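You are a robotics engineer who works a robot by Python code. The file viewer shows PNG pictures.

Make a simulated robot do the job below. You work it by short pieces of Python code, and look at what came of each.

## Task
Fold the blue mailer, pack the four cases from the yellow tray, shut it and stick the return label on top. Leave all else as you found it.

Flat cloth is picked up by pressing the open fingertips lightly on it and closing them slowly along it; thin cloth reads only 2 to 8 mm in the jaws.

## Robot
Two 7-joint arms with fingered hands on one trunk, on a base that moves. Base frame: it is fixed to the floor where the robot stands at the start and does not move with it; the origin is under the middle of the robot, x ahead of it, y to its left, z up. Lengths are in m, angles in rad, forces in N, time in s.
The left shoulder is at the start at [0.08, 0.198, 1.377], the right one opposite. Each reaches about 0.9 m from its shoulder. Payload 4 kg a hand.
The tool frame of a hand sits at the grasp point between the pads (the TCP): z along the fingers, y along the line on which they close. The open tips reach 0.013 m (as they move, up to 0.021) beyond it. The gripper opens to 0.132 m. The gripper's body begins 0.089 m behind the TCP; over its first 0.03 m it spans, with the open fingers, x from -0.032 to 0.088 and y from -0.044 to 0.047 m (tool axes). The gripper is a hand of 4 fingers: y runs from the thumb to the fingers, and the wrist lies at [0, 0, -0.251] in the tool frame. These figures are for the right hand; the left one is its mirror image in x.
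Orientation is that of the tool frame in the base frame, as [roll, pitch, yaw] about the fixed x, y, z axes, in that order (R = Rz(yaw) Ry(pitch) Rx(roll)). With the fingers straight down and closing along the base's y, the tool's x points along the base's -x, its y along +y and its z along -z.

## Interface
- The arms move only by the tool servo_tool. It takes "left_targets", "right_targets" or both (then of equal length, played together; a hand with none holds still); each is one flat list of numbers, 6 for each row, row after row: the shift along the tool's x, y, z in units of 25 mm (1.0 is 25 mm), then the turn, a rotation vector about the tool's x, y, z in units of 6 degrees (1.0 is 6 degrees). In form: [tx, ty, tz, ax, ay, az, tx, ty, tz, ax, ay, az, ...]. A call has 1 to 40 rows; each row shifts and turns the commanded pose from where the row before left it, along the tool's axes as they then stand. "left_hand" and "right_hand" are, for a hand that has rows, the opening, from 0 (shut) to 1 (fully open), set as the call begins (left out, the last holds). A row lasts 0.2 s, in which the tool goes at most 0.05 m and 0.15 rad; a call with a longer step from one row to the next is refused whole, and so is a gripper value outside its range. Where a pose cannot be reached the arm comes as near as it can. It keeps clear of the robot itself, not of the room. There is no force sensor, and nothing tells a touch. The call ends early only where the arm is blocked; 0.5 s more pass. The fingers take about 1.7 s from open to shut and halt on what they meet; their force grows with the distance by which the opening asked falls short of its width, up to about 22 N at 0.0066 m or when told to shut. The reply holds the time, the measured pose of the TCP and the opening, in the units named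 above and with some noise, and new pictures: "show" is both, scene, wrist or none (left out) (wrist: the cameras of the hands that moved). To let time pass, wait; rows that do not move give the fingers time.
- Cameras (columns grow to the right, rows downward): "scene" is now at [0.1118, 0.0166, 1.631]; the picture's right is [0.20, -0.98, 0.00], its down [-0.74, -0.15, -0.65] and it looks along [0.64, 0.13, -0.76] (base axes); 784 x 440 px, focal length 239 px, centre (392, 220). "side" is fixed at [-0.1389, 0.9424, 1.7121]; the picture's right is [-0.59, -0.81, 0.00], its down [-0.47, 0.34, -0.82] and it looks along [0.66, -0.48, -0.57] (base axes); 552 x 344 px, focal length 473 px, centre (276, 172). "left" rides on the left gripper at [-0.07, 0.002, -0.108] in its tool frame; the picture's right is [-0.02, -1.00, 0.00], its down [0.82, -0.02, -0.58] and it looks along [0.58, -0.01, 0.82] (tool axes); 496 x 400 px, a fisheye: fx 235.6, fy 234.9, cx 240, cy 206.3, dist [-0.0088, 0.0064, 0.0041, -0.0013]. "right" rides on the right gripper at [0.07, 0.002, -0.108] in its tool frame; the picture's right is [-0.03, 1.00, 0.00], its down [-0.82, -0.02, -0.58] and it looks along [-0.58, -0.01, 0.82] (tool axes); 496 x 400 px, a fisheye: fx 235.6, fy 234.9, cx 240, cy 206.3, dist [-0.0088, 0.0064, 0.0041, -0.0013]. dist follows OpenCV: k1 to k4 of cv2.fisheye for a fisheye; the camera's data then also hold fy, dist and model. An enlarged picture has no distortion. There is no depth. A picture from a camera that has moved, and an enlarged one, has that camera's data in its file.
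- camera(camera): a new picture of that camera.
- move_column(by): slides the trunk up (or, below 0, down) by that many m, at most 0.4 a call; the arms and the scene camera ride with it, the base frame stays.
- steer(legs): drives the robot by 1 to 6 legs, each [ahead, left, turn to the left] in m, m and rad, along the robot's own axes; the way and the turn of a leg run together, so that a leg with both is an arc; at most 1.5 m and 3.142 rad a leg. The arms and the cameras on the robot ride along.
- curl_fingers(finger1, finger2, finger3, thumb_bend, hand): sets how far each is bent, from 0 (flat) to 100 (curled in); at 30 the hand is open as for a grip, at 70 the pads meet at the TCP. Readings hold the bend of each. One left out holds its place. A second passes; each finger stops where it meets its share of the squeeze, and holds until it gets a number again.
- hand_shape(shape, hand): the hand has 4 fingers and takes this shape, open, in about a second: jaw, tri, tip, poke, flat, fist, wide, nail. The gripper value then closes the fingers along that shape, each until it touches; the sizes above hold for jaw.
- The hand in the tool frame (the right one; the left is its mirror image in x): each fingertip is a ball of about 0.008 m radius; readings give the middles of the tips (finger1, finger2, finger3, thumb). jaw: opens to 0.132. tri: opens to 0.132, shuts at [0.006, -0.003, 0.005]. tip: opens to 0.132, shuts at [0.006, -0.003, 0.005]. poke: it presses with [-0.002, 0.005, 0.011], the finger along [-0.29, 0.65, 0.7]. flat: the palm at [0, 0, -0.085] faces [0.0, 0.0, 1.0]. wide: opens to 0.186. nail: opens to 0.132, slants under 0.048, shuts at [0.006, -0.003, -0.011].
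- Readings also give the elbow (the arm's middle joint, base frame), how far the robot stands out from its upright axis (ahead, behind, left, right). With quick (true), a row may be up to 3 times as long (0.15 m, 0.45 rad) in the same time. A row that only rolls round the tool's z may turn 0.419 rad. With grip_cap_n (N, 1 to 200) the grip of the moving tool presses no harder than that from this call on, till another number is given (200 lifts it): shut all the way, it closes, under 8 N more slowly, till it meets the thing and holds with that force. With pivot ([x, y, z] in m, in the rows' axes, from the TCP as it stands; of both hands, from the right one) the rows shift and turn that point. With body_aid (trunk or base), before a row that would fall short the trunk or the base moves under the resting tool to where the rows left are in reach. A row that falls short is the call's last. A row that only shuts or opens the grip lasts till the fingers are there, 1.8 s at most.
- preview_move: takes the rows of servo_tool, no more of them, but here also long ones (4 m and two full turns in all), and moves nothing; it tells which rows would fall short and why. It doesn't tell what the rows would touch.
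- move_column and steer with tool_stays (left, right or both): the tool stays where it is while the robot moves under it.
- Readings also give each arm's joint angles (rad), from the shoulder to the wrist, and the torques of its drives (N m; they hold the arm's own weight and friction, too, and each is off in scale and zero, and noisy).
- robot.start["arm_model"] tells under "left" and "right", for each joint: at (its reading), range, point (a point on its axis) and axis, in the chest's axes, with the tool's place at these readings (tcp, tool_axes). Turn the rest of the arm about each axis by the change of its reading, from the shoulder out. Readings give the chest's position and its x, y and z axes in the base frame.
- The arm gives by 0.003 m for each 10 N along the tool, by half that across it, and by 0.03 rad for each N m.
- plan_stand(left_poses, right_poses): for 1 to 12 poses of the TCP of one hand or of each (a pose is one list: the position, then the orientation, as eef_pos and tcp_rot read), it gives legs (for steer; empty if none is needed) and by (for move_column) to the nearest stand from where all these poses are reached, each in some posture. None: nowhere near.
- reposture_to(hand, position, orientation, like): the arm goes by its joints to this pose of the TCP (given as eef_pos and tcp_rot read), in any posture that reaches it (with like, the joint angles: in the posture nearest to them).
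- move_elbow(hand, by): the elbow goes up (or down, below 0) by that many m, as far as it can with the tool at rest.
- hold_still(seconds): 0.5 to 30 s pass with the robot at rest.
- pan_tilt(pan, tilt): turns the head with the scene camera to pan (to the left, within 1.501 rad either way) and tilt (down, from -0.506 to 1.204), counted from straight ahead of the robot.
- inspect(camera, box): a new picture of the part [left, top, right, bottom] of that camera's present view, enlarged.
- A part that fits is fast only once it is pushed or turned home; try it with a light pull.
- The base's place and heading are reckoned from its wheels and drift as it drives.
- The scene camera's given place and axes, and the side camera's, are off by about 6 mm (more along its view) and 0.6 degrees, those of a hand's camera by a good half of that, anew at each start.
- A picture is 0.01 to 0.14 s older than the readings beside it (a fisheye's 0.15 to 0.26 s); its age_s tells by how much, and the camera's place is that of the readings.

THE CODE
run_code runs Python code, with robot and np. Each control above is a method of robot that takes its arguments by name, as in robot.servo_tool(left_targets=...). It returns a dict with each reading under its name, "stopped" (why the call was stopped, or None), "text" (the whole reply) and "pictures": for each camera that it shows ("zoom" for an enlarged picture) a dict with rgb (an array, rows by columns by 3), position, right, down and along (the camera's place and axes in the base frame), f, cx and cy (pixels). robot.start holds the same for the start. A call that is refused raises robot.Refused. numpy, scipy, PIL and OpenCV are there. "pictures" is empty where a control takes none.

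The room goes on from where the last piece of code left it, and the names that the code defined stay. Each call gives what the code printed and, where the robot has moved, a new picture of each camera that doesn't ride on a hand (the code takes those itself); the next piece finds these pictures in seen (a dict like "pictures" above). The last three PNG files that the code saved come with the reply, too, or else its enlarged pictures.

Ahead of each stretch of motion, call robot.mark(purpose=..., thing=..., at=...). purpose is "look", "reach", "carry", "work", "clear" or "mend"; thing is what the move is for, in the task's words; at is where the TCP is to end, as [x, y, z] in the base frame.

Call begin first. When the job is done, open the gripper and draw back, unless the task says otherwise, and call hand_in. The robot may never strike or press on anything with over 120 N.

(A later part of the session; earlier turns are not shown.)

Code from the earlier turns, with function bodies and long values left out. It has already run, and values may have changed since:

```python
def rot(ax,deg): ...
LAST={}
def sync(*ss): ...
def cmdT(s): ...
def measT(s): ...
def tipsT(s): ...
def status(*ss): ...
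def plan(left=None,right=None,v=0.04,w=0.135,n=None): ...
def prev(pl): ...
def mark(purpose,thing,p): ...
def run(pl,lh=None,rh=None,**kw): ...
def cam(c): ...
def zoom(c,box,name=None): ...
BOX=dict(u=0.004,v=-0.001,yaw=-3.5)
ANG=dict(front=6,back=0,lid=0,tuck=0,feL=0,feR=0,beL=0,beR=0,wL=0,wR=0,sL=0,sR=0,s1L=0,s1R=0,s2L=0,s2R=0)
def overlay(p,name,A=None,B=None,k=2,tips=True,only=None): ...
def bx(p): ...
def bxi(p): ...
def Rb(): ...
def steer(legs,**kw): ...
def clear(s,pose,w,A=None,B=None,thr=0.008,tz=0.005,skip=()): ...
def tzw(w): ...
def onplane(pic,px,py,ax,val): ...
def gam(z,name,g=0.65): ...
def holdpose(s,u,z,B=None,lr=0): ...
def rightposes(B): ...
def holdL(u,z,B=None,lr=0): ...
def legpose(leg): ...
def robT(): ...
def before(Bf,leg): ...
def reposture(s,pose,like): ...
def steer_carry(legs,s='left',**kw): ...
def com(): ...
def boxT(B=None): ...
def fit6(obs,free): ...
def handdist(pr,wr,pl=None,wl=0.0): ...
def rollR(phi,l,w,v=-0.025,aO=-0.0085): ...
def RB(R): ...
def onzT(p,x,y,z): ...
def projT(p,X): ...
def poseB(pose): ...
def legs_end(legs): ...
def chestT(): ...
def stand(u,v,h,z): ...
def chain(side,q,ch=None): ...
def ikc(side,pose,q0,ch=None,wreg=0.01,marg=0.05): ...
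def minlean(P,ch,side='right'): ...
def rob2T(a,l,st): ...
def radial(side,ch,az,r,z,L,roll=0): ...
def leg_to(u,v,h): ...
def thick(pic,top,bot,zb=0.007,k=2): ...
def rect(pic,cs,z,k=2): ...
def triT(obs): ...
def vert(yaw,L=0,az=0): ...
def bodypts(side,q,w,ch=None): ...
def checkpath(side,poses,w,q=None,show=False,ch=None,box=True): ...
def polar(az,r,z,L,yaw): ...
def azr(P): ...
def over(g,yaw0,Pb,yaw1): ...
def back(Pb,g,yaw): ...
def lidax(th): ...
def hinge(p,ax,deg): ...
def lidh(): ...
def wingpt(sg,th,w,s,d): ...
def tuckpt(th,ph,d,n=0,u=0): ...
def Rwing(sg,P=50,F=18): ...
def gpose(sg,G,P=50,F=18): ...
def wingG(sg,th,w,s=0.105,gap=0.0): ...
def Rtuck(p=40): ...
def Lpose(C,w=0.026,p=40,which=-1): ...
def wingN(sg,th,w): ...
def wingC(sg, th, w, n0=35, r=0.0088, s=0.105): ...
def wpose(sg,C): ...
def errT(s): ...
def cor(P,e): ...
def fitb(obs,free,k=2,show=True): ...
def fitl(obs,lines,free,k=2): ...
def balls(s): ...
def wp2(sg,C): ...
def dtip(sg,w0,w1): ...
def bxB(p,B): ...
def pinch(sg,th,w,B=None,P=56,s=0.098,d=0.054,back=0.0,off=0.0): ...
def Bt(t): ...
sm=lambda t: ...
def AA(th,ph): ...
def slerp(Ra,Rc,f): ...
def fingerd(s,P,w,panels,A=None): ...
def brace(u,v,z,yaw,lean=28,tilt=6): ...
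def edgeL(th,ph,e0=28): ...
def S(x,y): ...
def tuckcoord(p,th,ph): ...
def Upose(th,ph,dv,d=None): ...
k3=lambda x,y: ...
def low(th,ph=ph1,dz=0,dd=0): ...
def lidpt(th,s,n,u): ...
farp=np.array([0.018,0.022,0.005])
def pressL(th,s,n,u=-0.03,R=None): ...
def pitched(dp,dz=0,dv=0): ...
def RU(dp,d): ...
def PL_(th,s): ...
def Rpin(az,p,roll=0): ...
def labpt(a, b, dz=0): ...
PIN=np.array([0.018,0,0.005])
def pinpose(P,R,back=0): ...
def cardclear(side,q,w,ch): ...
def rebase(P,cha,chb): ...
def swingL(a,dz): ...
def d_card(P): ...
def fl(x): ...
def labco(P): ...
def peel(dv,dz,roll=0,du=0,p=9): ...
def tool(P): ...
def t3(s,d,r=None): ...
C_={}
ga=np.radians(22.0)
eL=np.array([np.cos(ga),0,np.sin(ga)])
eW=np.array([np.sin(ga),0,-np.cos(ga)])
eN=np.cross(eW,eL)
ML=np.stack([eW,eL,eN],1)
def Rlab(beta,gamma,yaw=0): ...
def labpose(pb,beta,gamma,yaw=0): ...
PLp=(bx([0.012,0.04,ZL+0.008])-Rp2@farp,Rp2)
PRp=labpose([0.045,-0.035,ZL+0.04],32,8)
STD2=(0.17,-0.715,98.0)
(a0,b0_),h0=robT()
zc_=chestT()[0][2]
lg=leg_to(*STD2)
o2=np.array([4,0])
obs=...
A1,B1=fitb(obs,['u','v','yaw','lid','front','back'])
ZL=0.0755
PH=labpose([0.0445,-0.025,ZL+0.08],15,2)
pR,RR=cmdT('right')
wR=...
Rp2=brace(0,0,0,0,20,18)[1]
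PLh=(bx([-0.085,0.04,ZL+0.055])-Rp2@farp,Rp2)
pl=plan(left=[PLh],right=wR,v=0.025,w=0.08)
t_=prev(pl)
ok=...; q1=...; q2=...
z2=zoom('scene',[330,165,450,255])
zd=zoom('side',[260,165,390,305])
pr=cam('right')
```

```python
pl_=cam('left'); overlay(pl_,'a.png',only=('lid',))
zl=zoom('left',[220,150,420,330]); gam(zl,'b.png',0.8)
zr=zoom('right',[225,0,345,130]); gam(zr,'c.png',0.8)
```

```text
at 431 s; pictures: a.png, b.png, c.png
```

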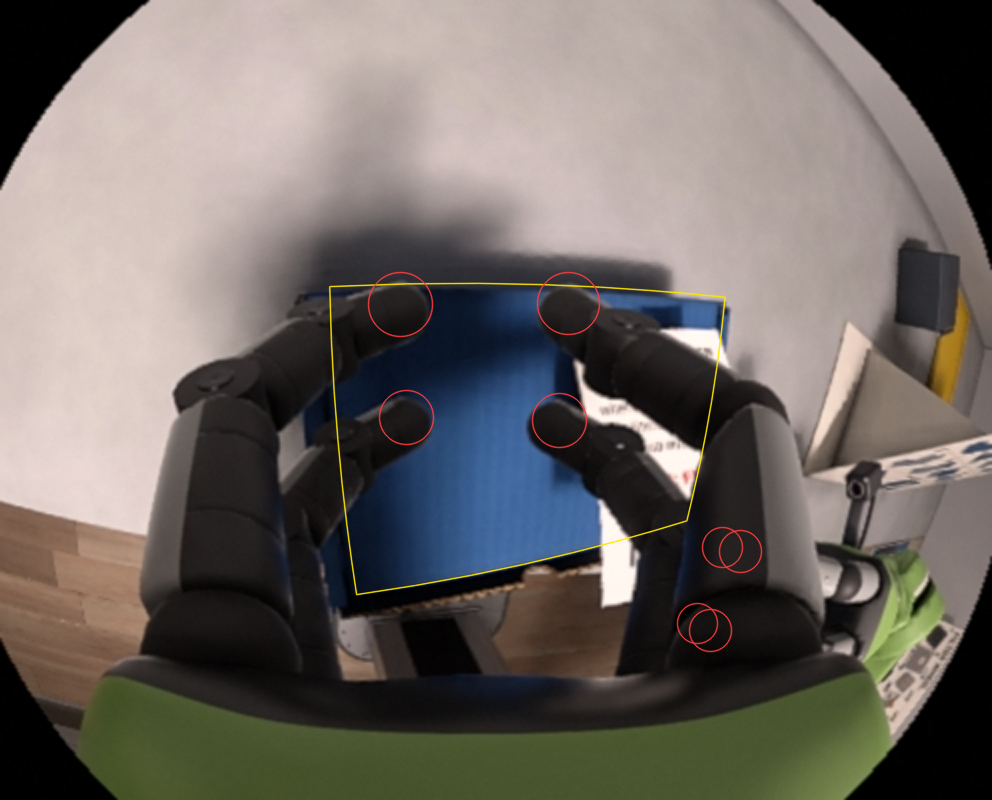

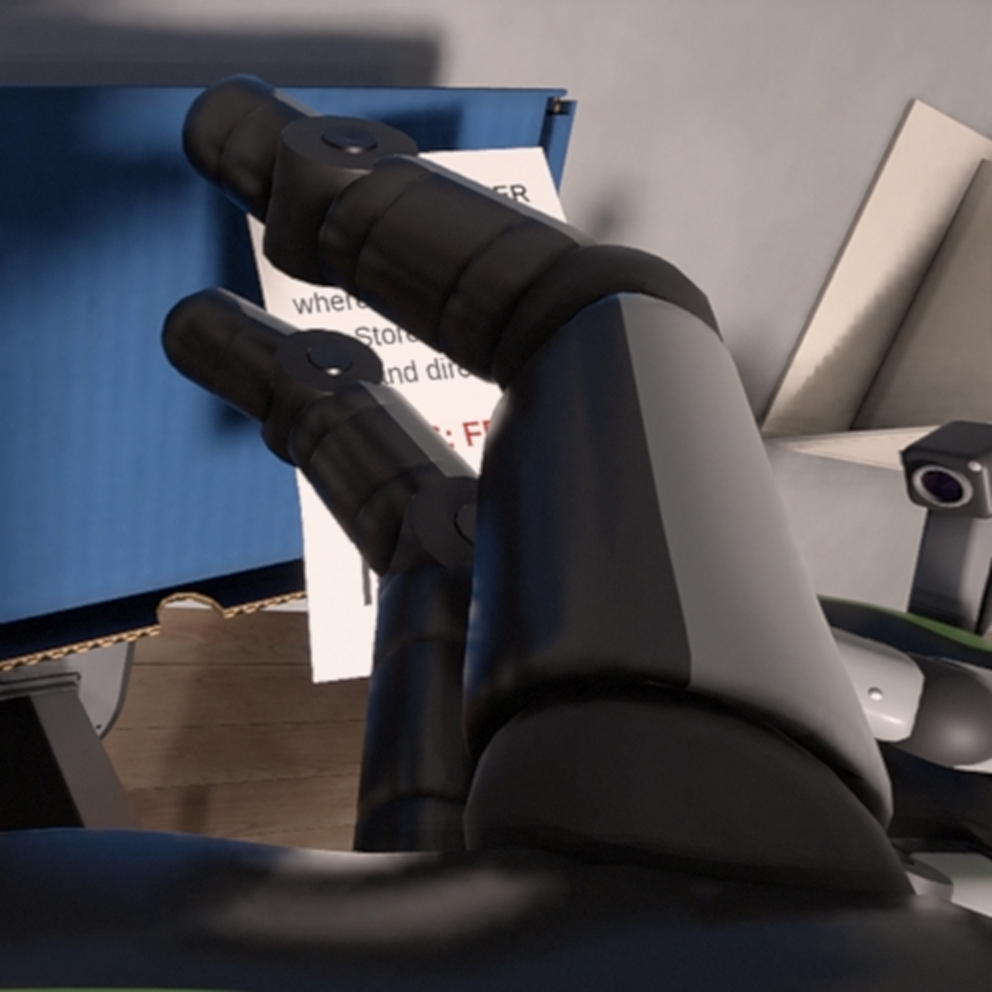

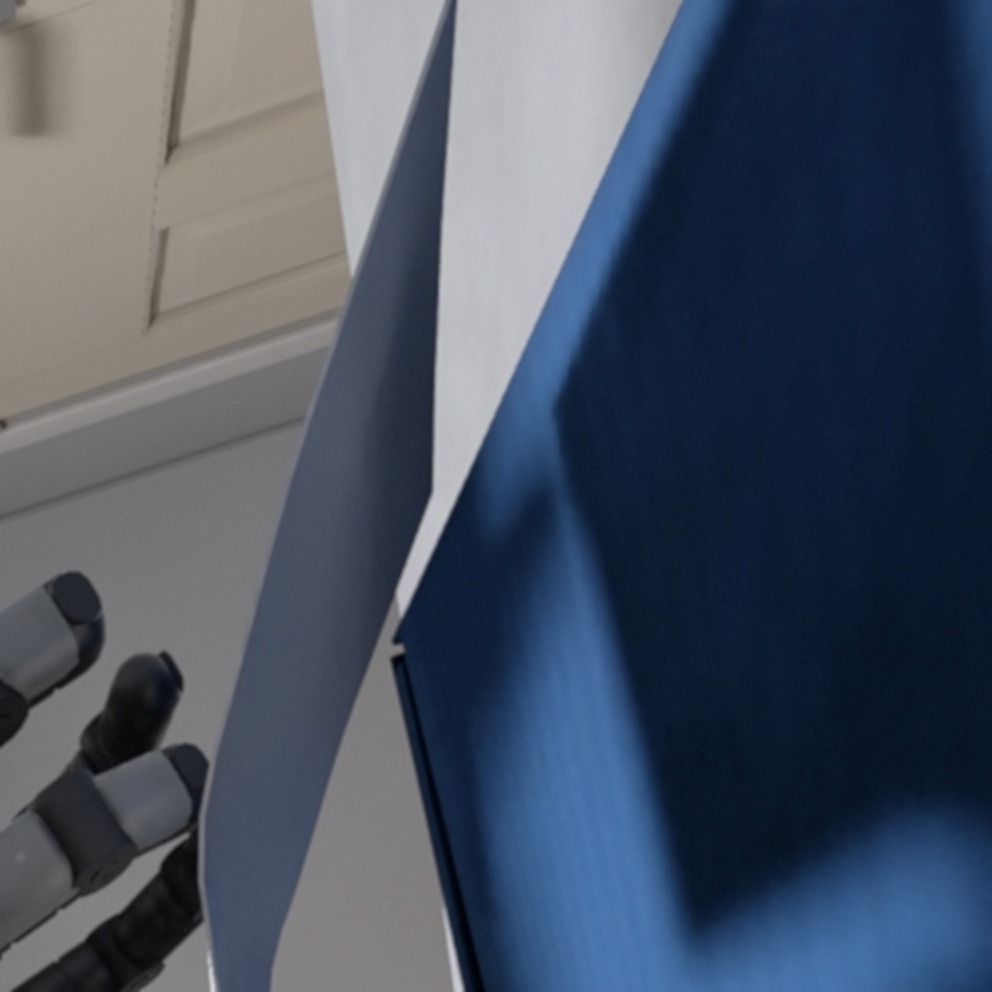

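```python
def B_(o):
    P,e=triT(o); return np.round(bxi(P)-[0,0,ZL],4),e
print('side check: lid corners',projT(zd,bx(lidpt(-1.4,0.146,0.0015,-0.1055)))*2,projT(zd,bx(lidpt(-1.4,0,0.0015,-0.1055)))*2)
print('left check: back R',projT(zl,bx([0.113,0.0777,0.077]))*2,'notch',projT(zl,bx([0,-0.08,0.0645]))*2,' right check back L',projT(zr,bx([-0.113,0.0777,0.077]))*2)
print('FL scene+right',B_([(z2,(640-4)/2,257/2),(zr,433/2,493/2)]))
print('FL side+right',B_([(zd,377/2,304/2),(zr,433/2,493/2)]))
print('NL scene+left',B_([(z2,(594-4)/2,336/2),(zl,313/2,683/2)]),'scene+side',B_([(z2,(594-4)/2,336/2),(zd,582/2,267/2)]))
pm,Rm=measT('right')
for nm,t in [('FL',(0.0852,0.0377,0.0926)),('FR',(0.1166,0.0268,0.0224)),('NL',(-0.0145,0.008,0.0558)),('NR',(0.0118,-0.0013,-0.0092))]:
    P=pm+Rm@np.array(t); print(nm,'model',np.round(bxi(P)-[0,0,ZL],4),'left px',np.round(projT(zl,P)*2),'scene px',np.round(projT(z2,P)*2),'right px',np.round(projT(zr,P)*2))
```

```text
side check: lid corners [579.1095 522.3891] [269.6928 445.386 ]
left check: back R [586.974   78.2731] notch [188.3929 594.831 ]  right check back L [377.3254 629.1125]
FL scene+right (array([-0.016 ,  0.0608,  0.0157]), array([0.0001, 0.0001]))
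FL side+right (array([-0.0108,  0.0561,  0.0166]), array([0.0026, 0.0026]))
NL scene+left (array([-0.0163, -0.0384,  0.0728]), array([0.0016, 0.0016])) scene+side (array([-0.0162, -0.0429,  0.073 ]), array([0.0041, 0.0041]))
FL model [-0.0096  0.0563  0.0172] left px [241. 173.] scene px [653. 263.] right px [440. 504.]
FR model [0.0668 0.0621 0.0297] left px [539. 147.] scene px [875. 236.] right px [516. -65.]
NL model [-0.0145 -0.0389  0.0729] left px [328. 680.] scene px [591. 340.] right px [ 260. 1176.]
NR model [ 0.0553 -0.0362  0.0843] left px [629. 631.] scene px [822. 318.] right px [ 209. 1226.]
at 431 s; pictures: none, as the robot has not moved
```

```python
rowsR=[labpose([0.0445,-0.0245,ZL+0.075],15,2),labpose([0.0445,-0.024,ZL+0.067],15,2),labpose([0.0445,-0.0255,ZL+0.060],16.5,2.5),labpose([0.0445,-0.029,ZL+0.053],19.5,4),labpose([0.0445,-0.0325,ZL+0.046],23,5.5),labpose([0.0445,-0.035,ZL+0.040],26,7),labpose([0.0445,-0.0365,ZL+0.0365],28,8)]
for P in rowsR: print(clear('right',P,0.0,thr=0.015))
pl={'right':rowsR}; t_=prev(pl); print(t_[:30]); assert t_.startswith('every')
mark('carry','return label',rowsR[-1][0])
r=run(pl); status('right')
z2=zoom('scene',[345,175,435,245]); gam(z2,'a.png',0.8)
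zl=zoom('left',[220,130,420,310]); gam(zl,'b.png',0.8)
pr=cam('right'); gam(pr,'c.png')
```

```text
{}
{}
{}
{}
{'lid': ('cam+f1', 14), 's2R': ('cam+f0', 14)}
{'front': ('cam+f0', 15), 'lid': ('cam+f1', 11), 'tuck': ('cam+f1', 14), 'sR': ('cam+f0', 14), 's2R': ('cam+f0', 11)}
{'front': ('cam+f1', 12), 'lid': ('cam+f1', 9), 'tuck': ('cam+f1', 12), 'sR': ('cam+f0', 13), 's2R': ('cam+f0', 10)}
every row is in reach
right fi
t 433.3 stopped None
right p [-0.0244 -0.1368  0.1269] err mm [-0.6  0.2 -1.4] rot err deg [-0.1  0.1 -0.1] w 0.0 jaw [71.0, 71.0, 72.0, 70.0]
  q [-0.188, -0.089, 1.288, 0.471, 1.609, -1.424, 2.621] tq [-0.67, 14.03, 12.47, 8.2, 0.81, 0.5, 0.02]
  tips [[-0.024, -0.1223, 0.1139], [-0.03, -0.1556, 0.1288], [-0.0339, -0.1508, 0.1367], [-0.0259, -0.1172, 0.1232]]
at 433 s; pictures: scene, side, a.png, b.png, c.png
```

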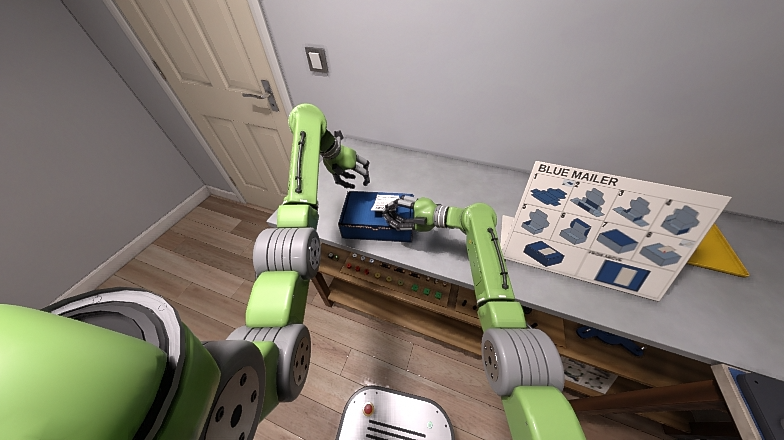

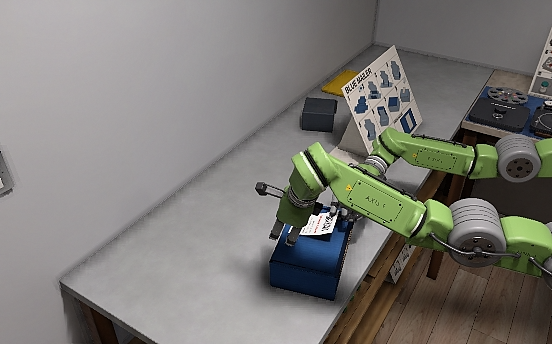

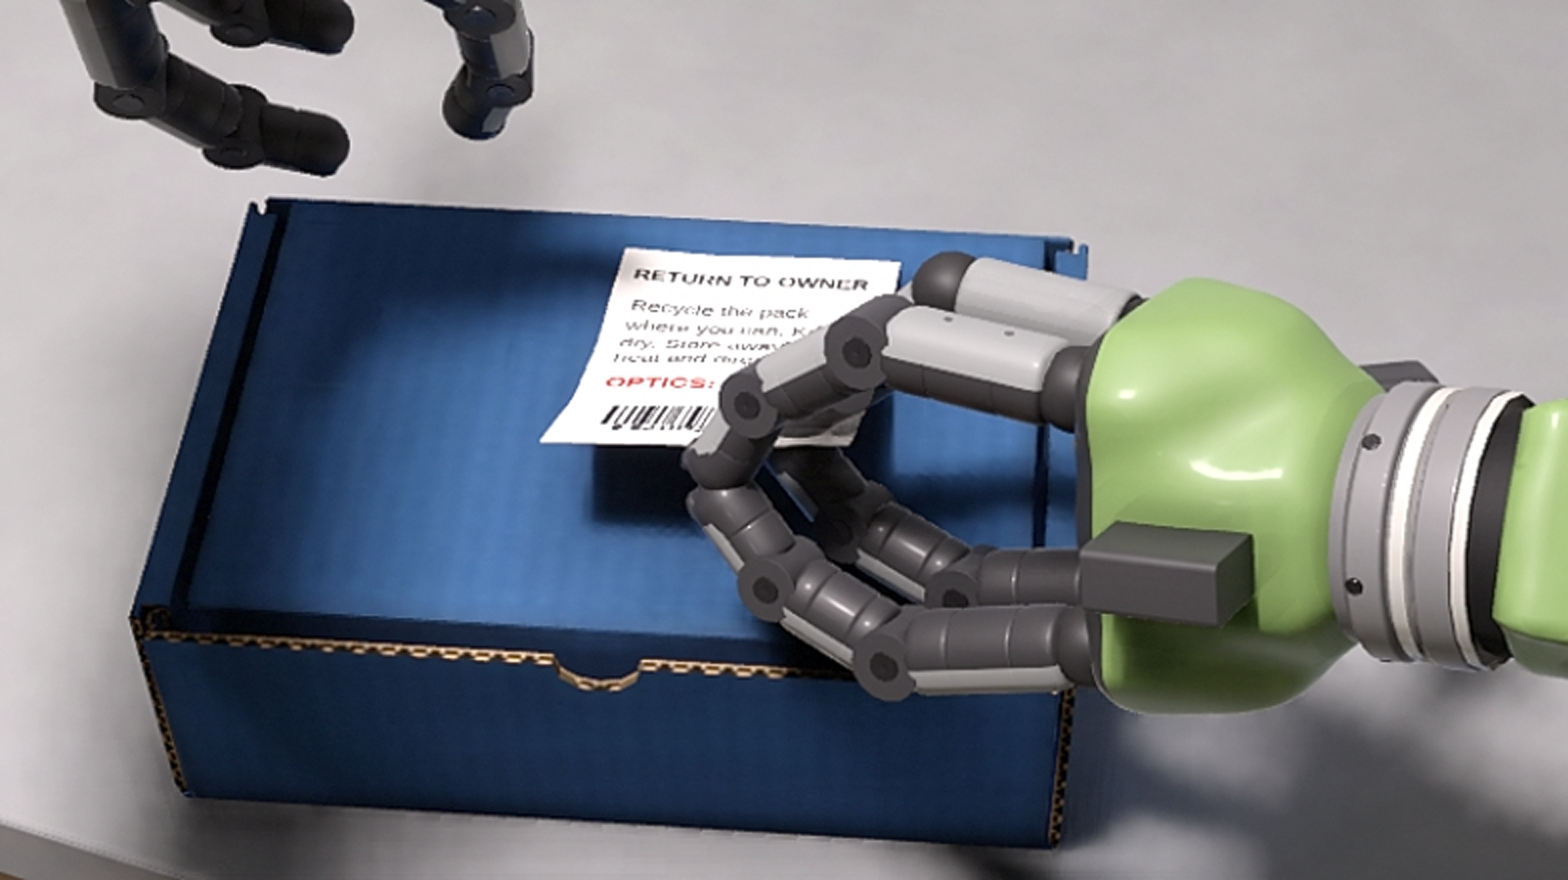

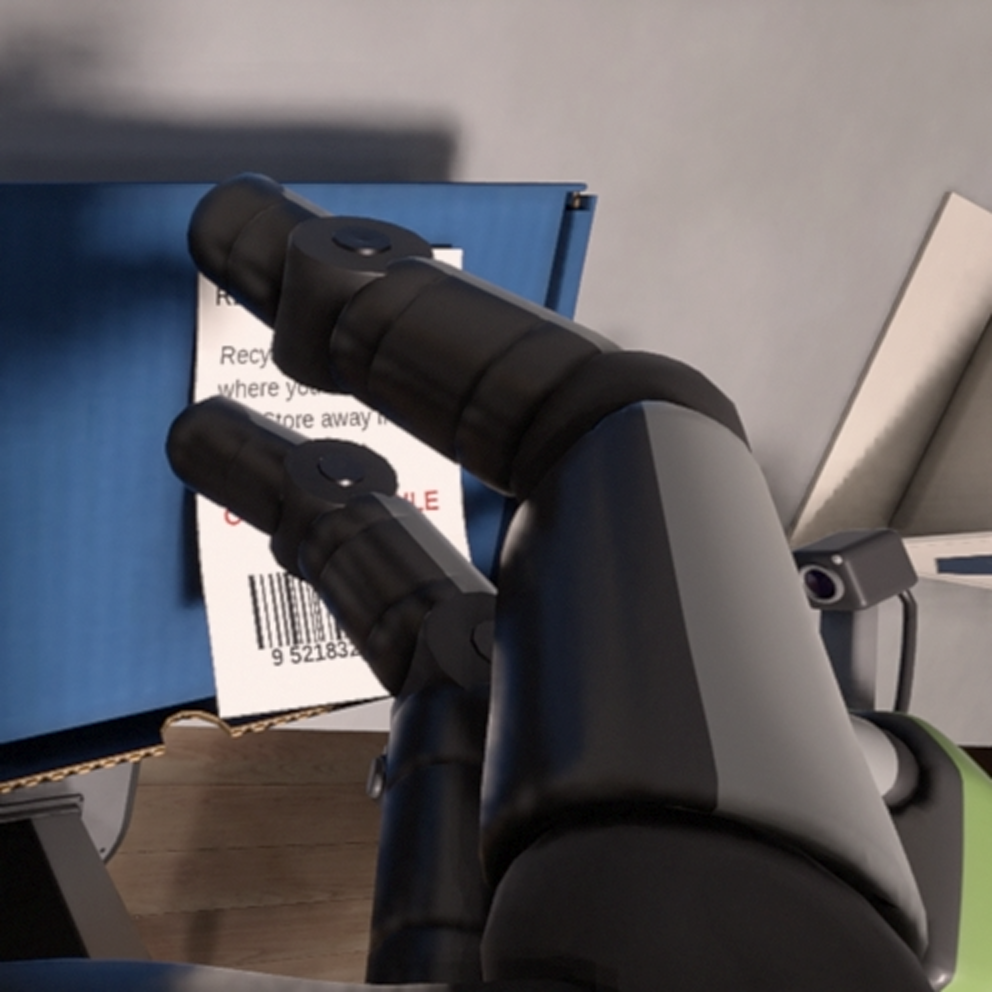

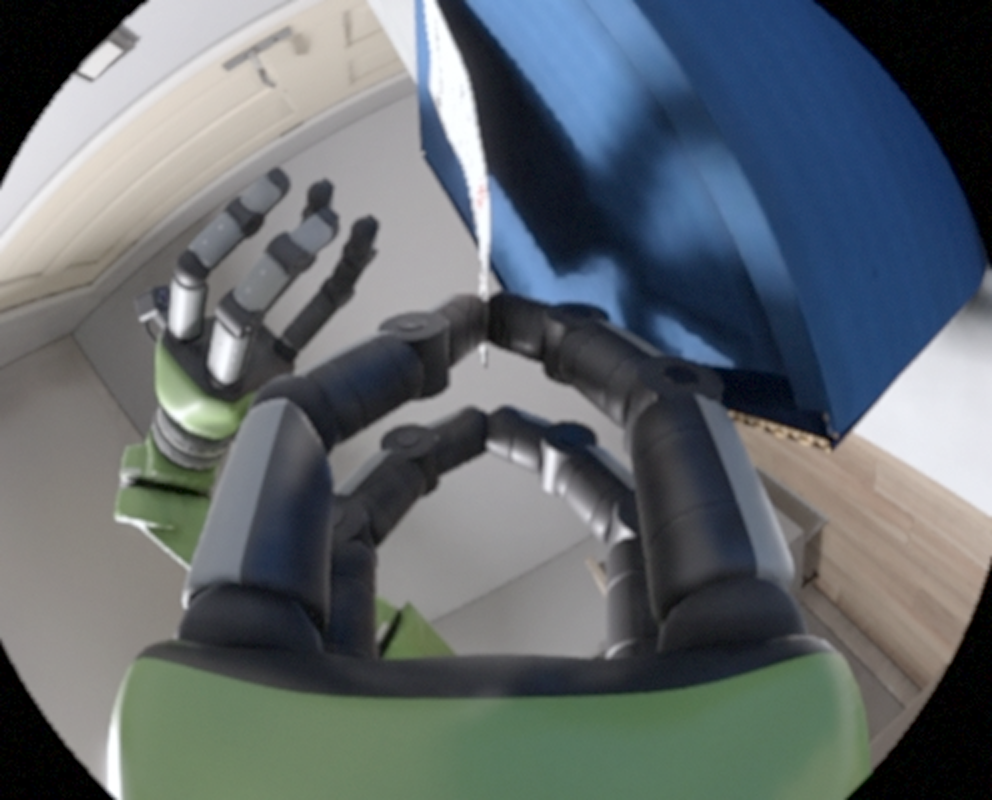

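```python
for nm,(x,y) in [('FL',(626,248)),('FR',(901,262)),('lid BL',(290,200)),('lid BR',(1043,238)),('lid FL',(179,603))]:
    print(nm,np.round(onplane(z2,(x-4)/2,y/2,2,0.0775),4))
def Rl(lean,tilt,yaw=0): return brace(0,0,0,yaw,lean,tilt)[1]
def leftat(u,v,z,R,w=0.028):  # middle between the two front tips
    return (bx([u,v,z])-R@np.array([0.018,0,0.005]),R)
for lean,tilt,yaw in [(0,5,0),(0,12,0),(0,20,0),(4,10,0),(0,0,0)]:
    P=leftat(0.022,0.045,0.0775+0.008,Rl(lean,tilt,yaw))
    q,e,an=ikc('left',P,LAST['left_joint angles'],None,marg=0.0)
    pts=chain('left',q)[0]; ptsR=chain('right',LAST['right_joint angles'])[0]
    print(lean,tilt,yaw,np.round(q,2),round(e*1000,1),handdist(cmdT('right'),0.01,P,0.028),round(np.linalg.norm(pts[5]-ptsR[5]),3))
```

```text
FL [-0.0097  0.0636  0.0775]
FR [0.0664 0.0637 0.0775]
lid BL [-0.106   0.076   0.0775]
lid BR [0.1051 0.0762 0.0775]
lid FL [-0.1058 -0.072   0.0775]
0 5 0 [-0.08  0.85  0.65  0.3   0.71 -2.12  2.49] 0.0 (48, 'cam-f1', 'far-f0') 0.335
0 12 0 [-0.09  0.63  0.84  0.41  0.65 -2.07  2.47] 0.0 (40, 'cam-f1', 'far-f0') 0.318
0 20 0 [-0.1   0.42  0.97  0.57  0.57 -1.98  2.43] 0.0 (28, 'cam-f1', 'body') 0.3
4 10 0 [-0.05  0.66  0.82  0.38  0.74 -2.07  2.46] 0.0 (43, 'cam-f1', 'far-f0') 0.336
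0 0 0 [-0.07  1.05  0.42  0.25  0.74 -2.13  2.5 ] 0.0 (54, 'cam-f1', 'far-f0') 0.347
at 433 s; pictures: none, as the robot has not moved
```

```python
RLp=Rl(0,10,0); pL,RLc=cmdT('left')
wL=[leftat(-0.02,0.047,0.125,slerp(RLc,RLp,0.6)),leftat(0.02,0.048,0.108,slerp(RLc,RLp,0.97)),leftat(0.028,0.048,0.096,RLp)]
rows=plan(left=wL,v=0.02,w=0.09)['left']+[leftat(0.028,0.048,z,RLp) for z in (0.090,0.0855,0.0825)]
pl={'left':rows}; t_=prev(pl); print(len(rows),t_[:30]); assert t_.startswith('every')
print([handdist(cmdT('right'),0.0,P,0.028)[0] for P in rows],[clear('left',P,0.028,thr=0.006) for P in rows])
mark('work','return label',rows[-1][0])
r=run(pl); status(); print(np.round([bxi(t) for t in tipsT('left')],4))
z2=zoom('scene',[345,175,435,245]); gam(z2,'a.png',0.8)
zd=zoom('side',[270,180,370,290]); gam(zd,'b.png',0.7)
zr=zoom('right',[150,0,350,200]); gam(zr,'c.png',0.8)
```

```text
10 every row is in reach
left fin
[89, 77, 67, 59, 54, 52, 50, 49, 49, 48] [{}, {}, {}, {}, {}, {}, {}, {'lid': ('far+tip', 4)}, {'lid': ('far+tip', -1)}, {'back': ('cam+tip', 5), 'lid': ('far+tip', -4)}]
t 435.6 stopped None
left p [-0.0678 -0.0279  0.1013] err mm [-0.8 -1.2  2.8] rot err deg [0.3 0.1 0.1] w 0.0284 wide [62.0, 62.0, 62.0, 61.0]
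  q [-0.091, 0.696, 0.812, 0.34, 0.653, -2.054, 2.47] tq [-0.5, 9.26, 9.18, 5.48, 0.23, 0.09, -0.04]
  tips [[-0.0932, -0.015, 0.0996], [-0.0849, -0.05, 0.0925], [-0.0412, -0.038, 0.0935], [-0.052, -0.003, 0.0994]]
right p [-0.0239 -0.1365  0.127 ] err mm [-0.1  0.4 -1.3] rot err deg [-0.   0.2 -0.1] w 0.0 jaw [71.0, 71.0, 72.0, 70.0]
  q [-0.188, -0.087, 1.288, 0.469, 1.609, -1.426, 2.621] tq [-0.72, 14.15, 12.84, 8.65, 1.16, 0.4, -0.05]
  tips [[-0.0235, -0.122, 0.114], [-0.0294, -0.1554, 0.1289], [-0.0334, -0.1506, 0.1368], [-0.0254, -0.117, 0.1233]]
[[0.0057 0.0828 0.0916]
 [0.0046 0.0469 0.0845]
 [0.05   0.0472 0.0855]
 [0.0486 0.0838 0.0914]]
at 436 s; pictures: scene, side, a.png, b.png, c.png
```

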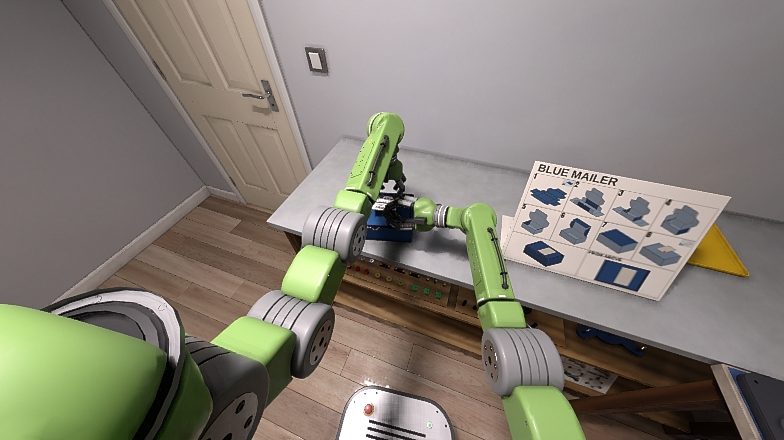

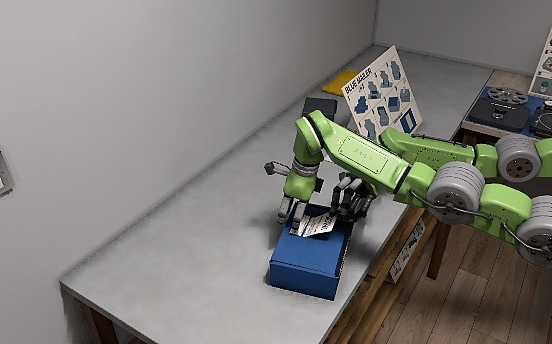

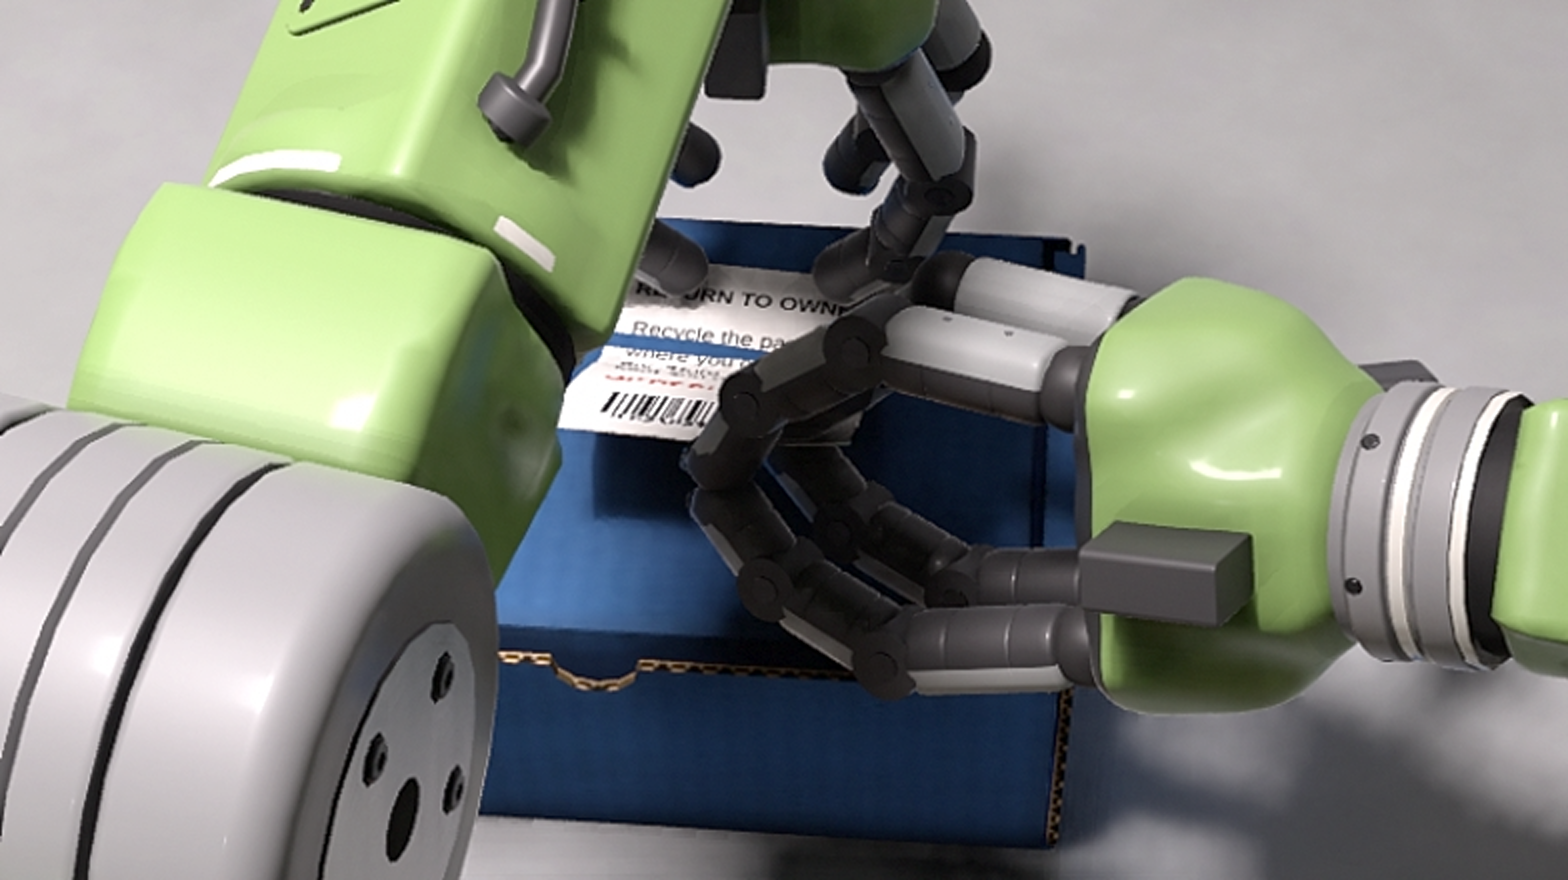

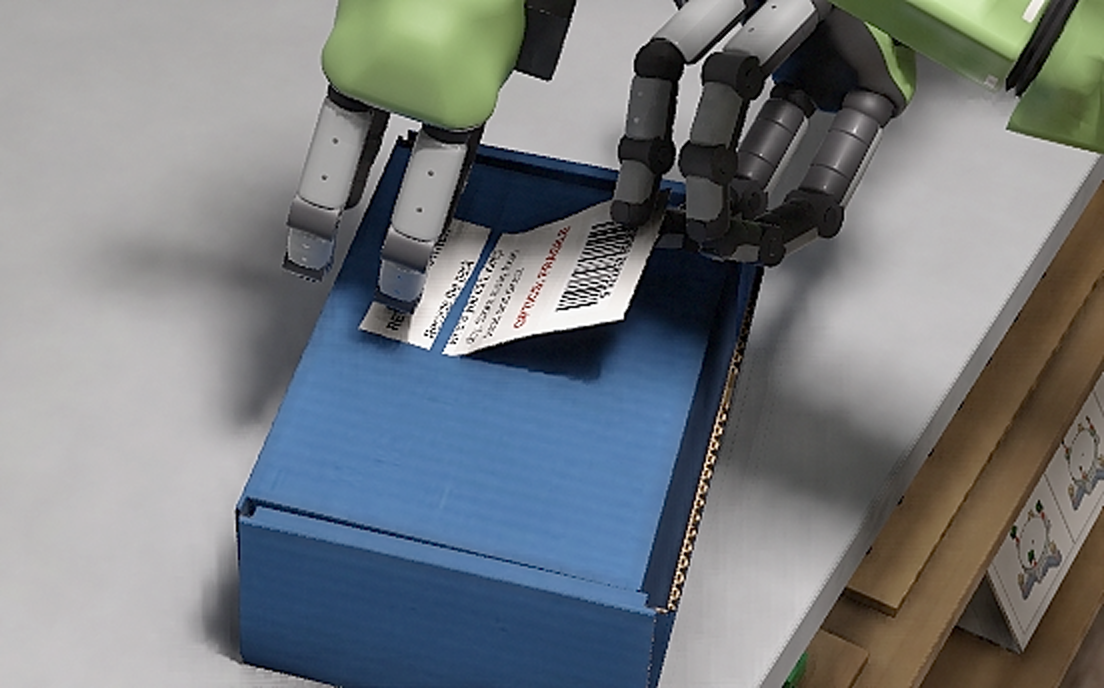

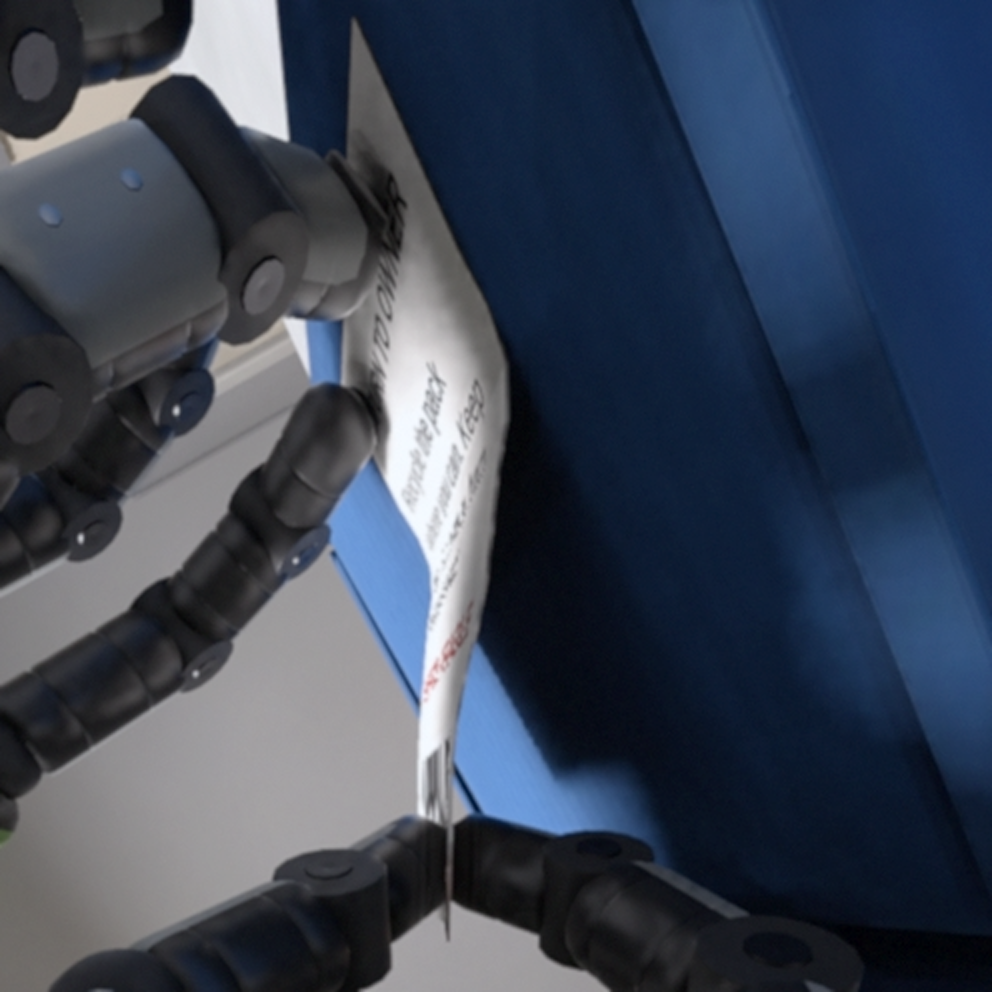

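```python
pR,RR=cmdT('right'); dz_=-RR[:,2]; dfr=Rb()@np.array([0,-1.,0])
rowsR=[(pR+[0,0,0.001],RR),(pR+0.004*dz_+[0,0,0.0015],RR),(pR+0.013*dz_+0.002*dfr+[0,0,0.001],RR),(pR+0.025*dz_+0.005*dfr,RR),(pR+0.04*dz_+0.009*dfr,RR),(pR+0.055*dz_+0.012*dfr,RR),(pR+0.065*dz_+0.014*dfr,RR)]
print([clear('right',P,0.011,thr=0.008) for P in rowsR])
PLd=leftat(0.028,0.048,0.0805,RLp)
pl={'right':rowsR,'left':[PLd]*len(rowsR)}; t_=prev(pl); print(t_[:30]); assert t_.startswith('every')
mark('clear','return label',rowsR[-1][0])
r=run(pl,rh=0.08); status(); print(np.round([bxi(t) for t in tipsT('left')],4))
z2=zoom('scene',[345,175,435,245]); gam(z2,'a.png',0.8)
zd=zoom('side',[270,180,370,290]); gam(zd,'b.png',0.7)
zr=zoom('right',[170,40,400,260]); gam(zr,'c.png',0.8)
```

```text
[{'lid': ('cam+f1', 6)}, {}, {}, {}, {}, {}, {}]
every row is in reach
left fin
t 438.1 stopped None
left p [-0.068  -0.0276  0.1009] err mm [-1.  -0.9  4.4] rot err deg [ 0.3 -0.   0.1] w 0.0281 wide [62.0, 62.0, 62.0, 61.0]
  q [-0.089, 0.7, 0.805, 0.339, 0.653, -2.049, 2.466] tq [0.51, 8.42, 8.21, 4.49, -0.18, -0.19, -0.17]
  tips [[-0.0934, -0.0147, 0.0991], [-0.0838, -0.05, 0.0923], [-0.043, -0.0389, 0.0922], [-0.0522, -0.0027, 0.099]]
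right p [ 0.0413 -0.1576  0.1496] err mm [-0.2 -1.4  1.6] rot err deg [-0.   0.2 -0.1] w 0.011 jaw [67.0, 67.0, 67.0, 66.0]
  q [-0.059, -0.293, 1.463, 0.562, 1.693, -1.607, 2.704] tq [-0.49, 11.41, 12.31, 8.39, 0.93, 0.7, -0.03]
  tips [[0.0434, -0.1464, 0.1294], [0.0364, -0.1786, 0.1447], [0.029, -0.1689, 0.1657], [0.037, -0.135, 0.1532]]
[[0.0056 0.0832 0.0911]
 [0.0057 0.0466 0.0843]
 [0.048  0.0468 0.0842]
 [0.0485 0.0841 0.091 ]]
at 438 s; pictures: scene, side, a.png, b.png, c.png
```

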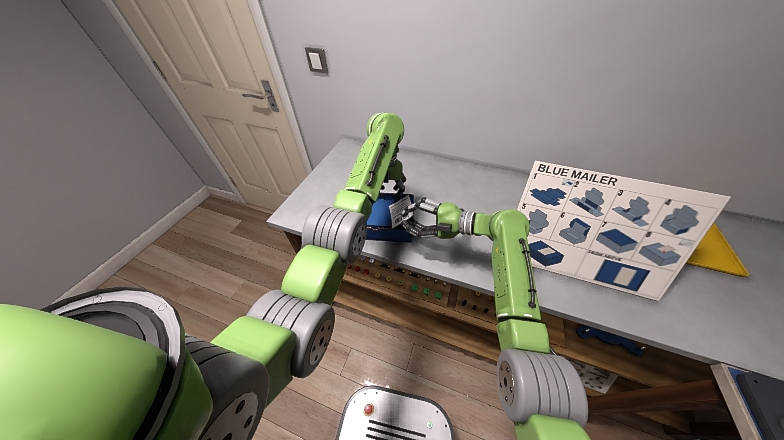

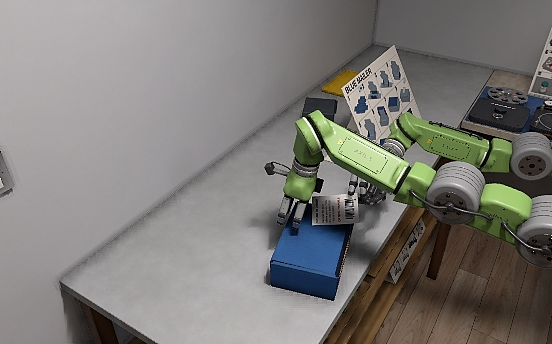

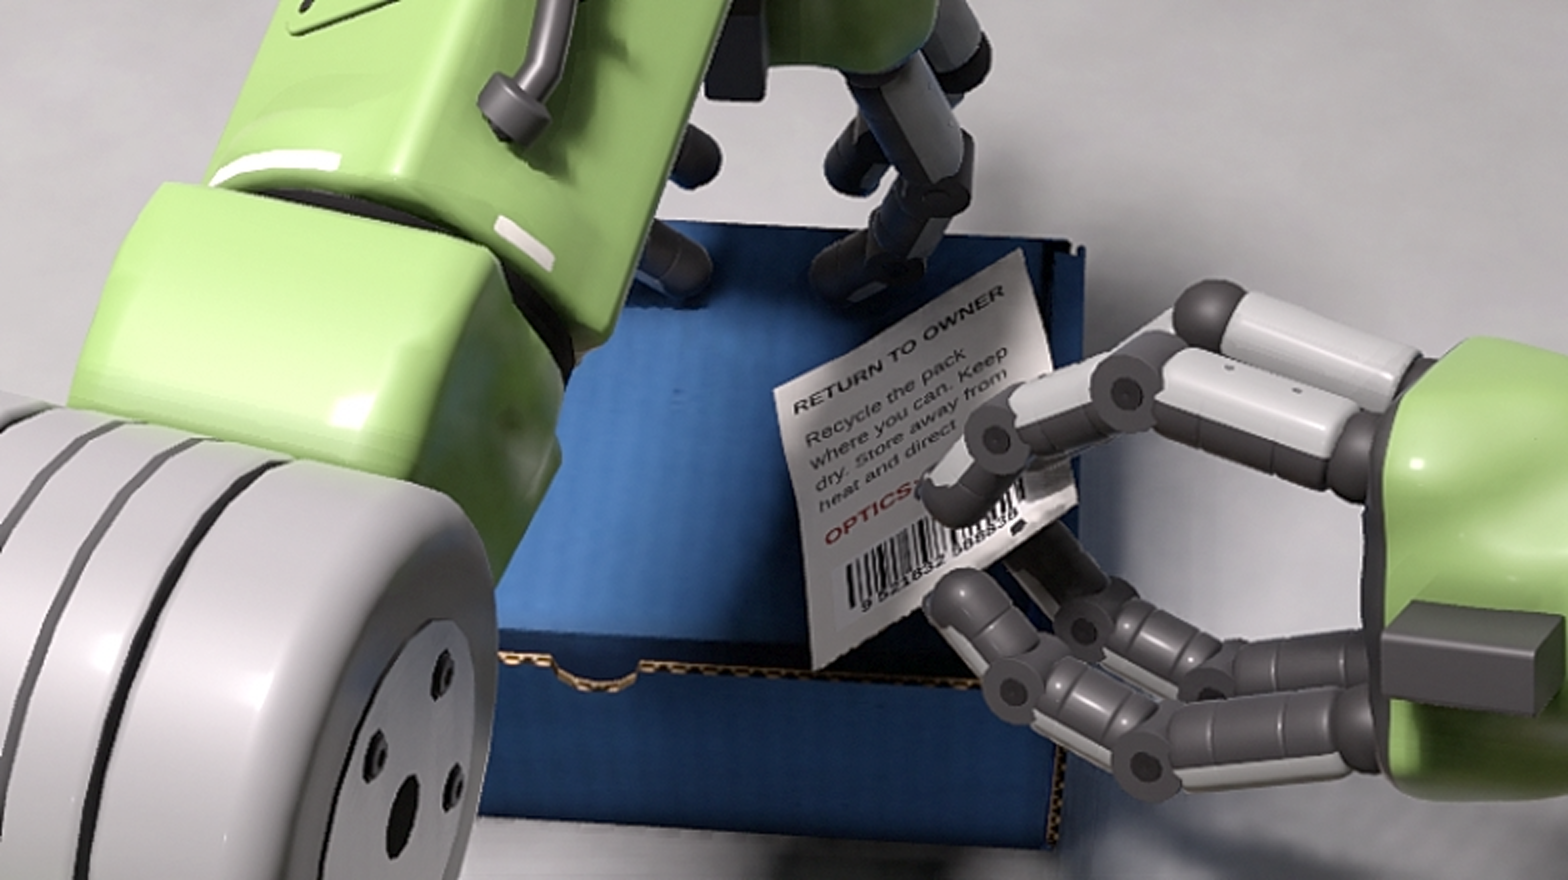

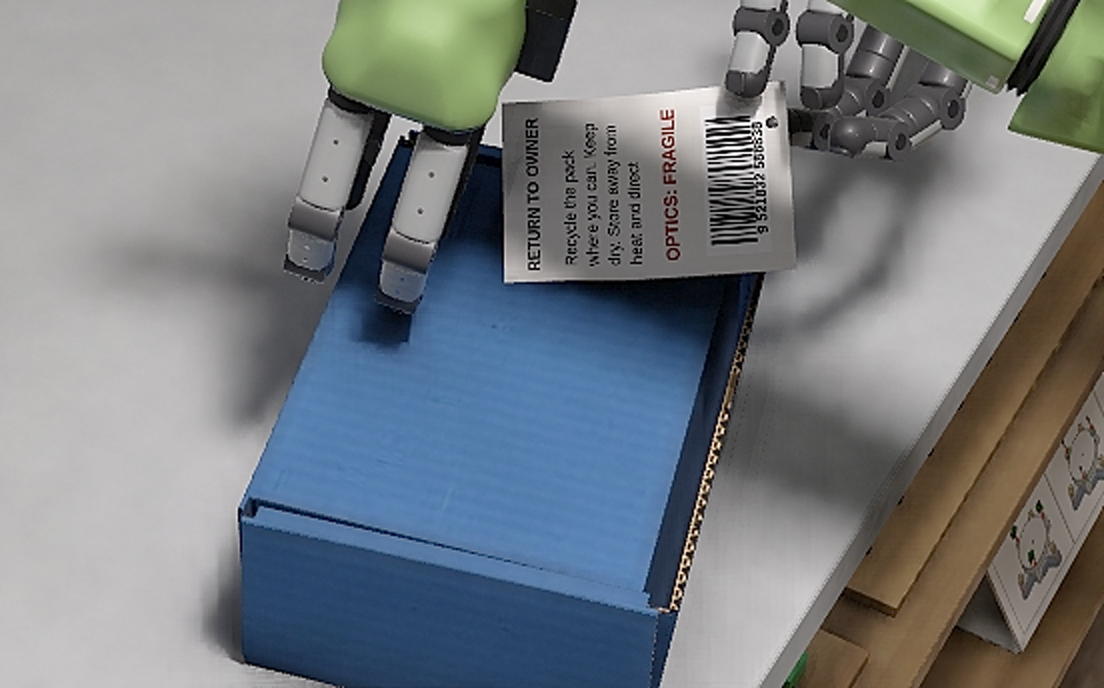

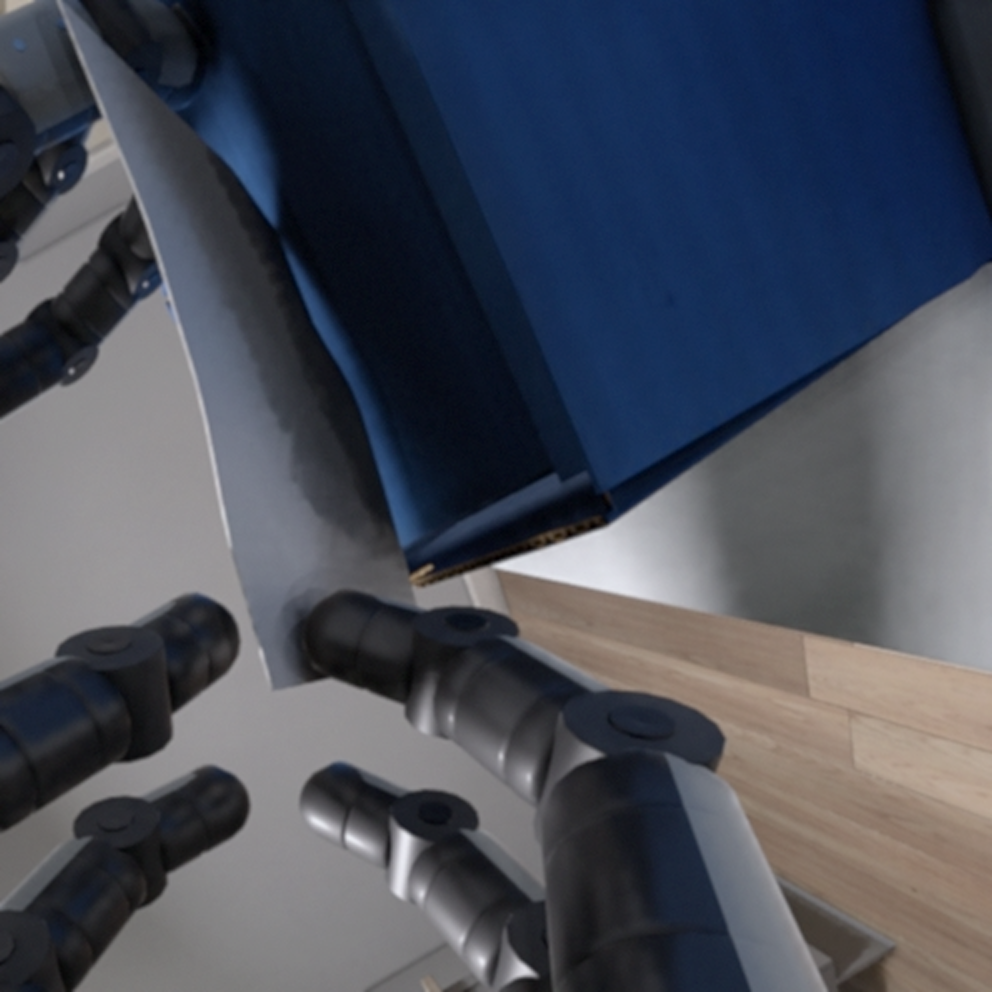

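```python
za=zoom('right',[215,120,295,200]); gam(za,'a.png',0.6)
zb=zoom('side',[335,180,375,225]); gam(zb,'b.png',0.7)
zc=zoom('left',[150,170,350,340]); gam(zc,'c.png',0.7)
pm,Rm=measT('right')
tl=tipsT('left'); tr=tipsT('right')
print('side px of thumb, f3, f2',[np.round(projT(zd,tr[i])*2) for i in (3,2,1)],'lid FL, BL',np.round(projT(zd,bx(lidpt(-1.4,0.146,0.0015,-0.1055)))*2),np.round(projT(zd,bx(lidpt(-1.4,0,0.0015,-0.1055)))*2))
so=np.array([-23,-19])
for nm,s,d in [('FL',(774,387),(506,283)),('FR',(1021,249),(502,103)),('NL',(812,670),(795,268)),('NR',(1077,502),(784,82))]:
    P,e=triT([(z2,(s[0]-4)/2,s[1]/2),(zd,(d[0]+so[0])/2,(d[1]+so[1])/2)]); C_[nm]=P
    print(nm,np.round(bxi(P)-[0,0,ZL],4),e,tool(P))
w_=(C_['NR']-C_['NL']); w_/=np.linalg.norm(w_); l_=(C_['FR']-C_['NR']); l_-=w_*(l_@w_); l_/=np.linalg.norm(l_); n_=np.cross(w_,l_)
print('width',np.round(Rm.T@w_,2),'long',np.round(Rm.T@l_,2),'up',np.round(Rm.T@n_,2))
for i in (0,3): d=tr[i]-C_['NR']; print('tip',i,'a',round(d@l_,4),'b',round(-d@w_,4),'n',round(d@n_,4))
```

```text
side px of thumb, f3, f2 [array([738.,  70.]), array([813.,  84.]), array([838., 125.])] lid FL, BL [618. 571.] [224. 473.]
FL [ 0.0362  0.0167 -0.0004] [0.0008 0.0008] [0.0854 0.0008 0.1112]
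FR [0.0999 0.0359 0.0372] [0.0016 0.0016] [ 0.1142 -0.0335  0.0494]
NL [ 0.0552 -0.0938  0.0196] [0.0018 0.0018] [-0.0045  0.0374  0.0515]
NR [ 0.1148 -0.0747  0.0627] [0.0017 0.0017] [ 0.0204 -0.0021 -0.0083]
width [ 0.33 -0.52 -0.79] long [ 0.81 -0.27  0.52] up [-0.48 -0.81  0.34]
tip 0 a 0.001 b 0.0194 n -0.007
tip 3 a 0.008 b 0.0053 n 0.015
at 438 s; pictures: a.png, b.png, c.png
```

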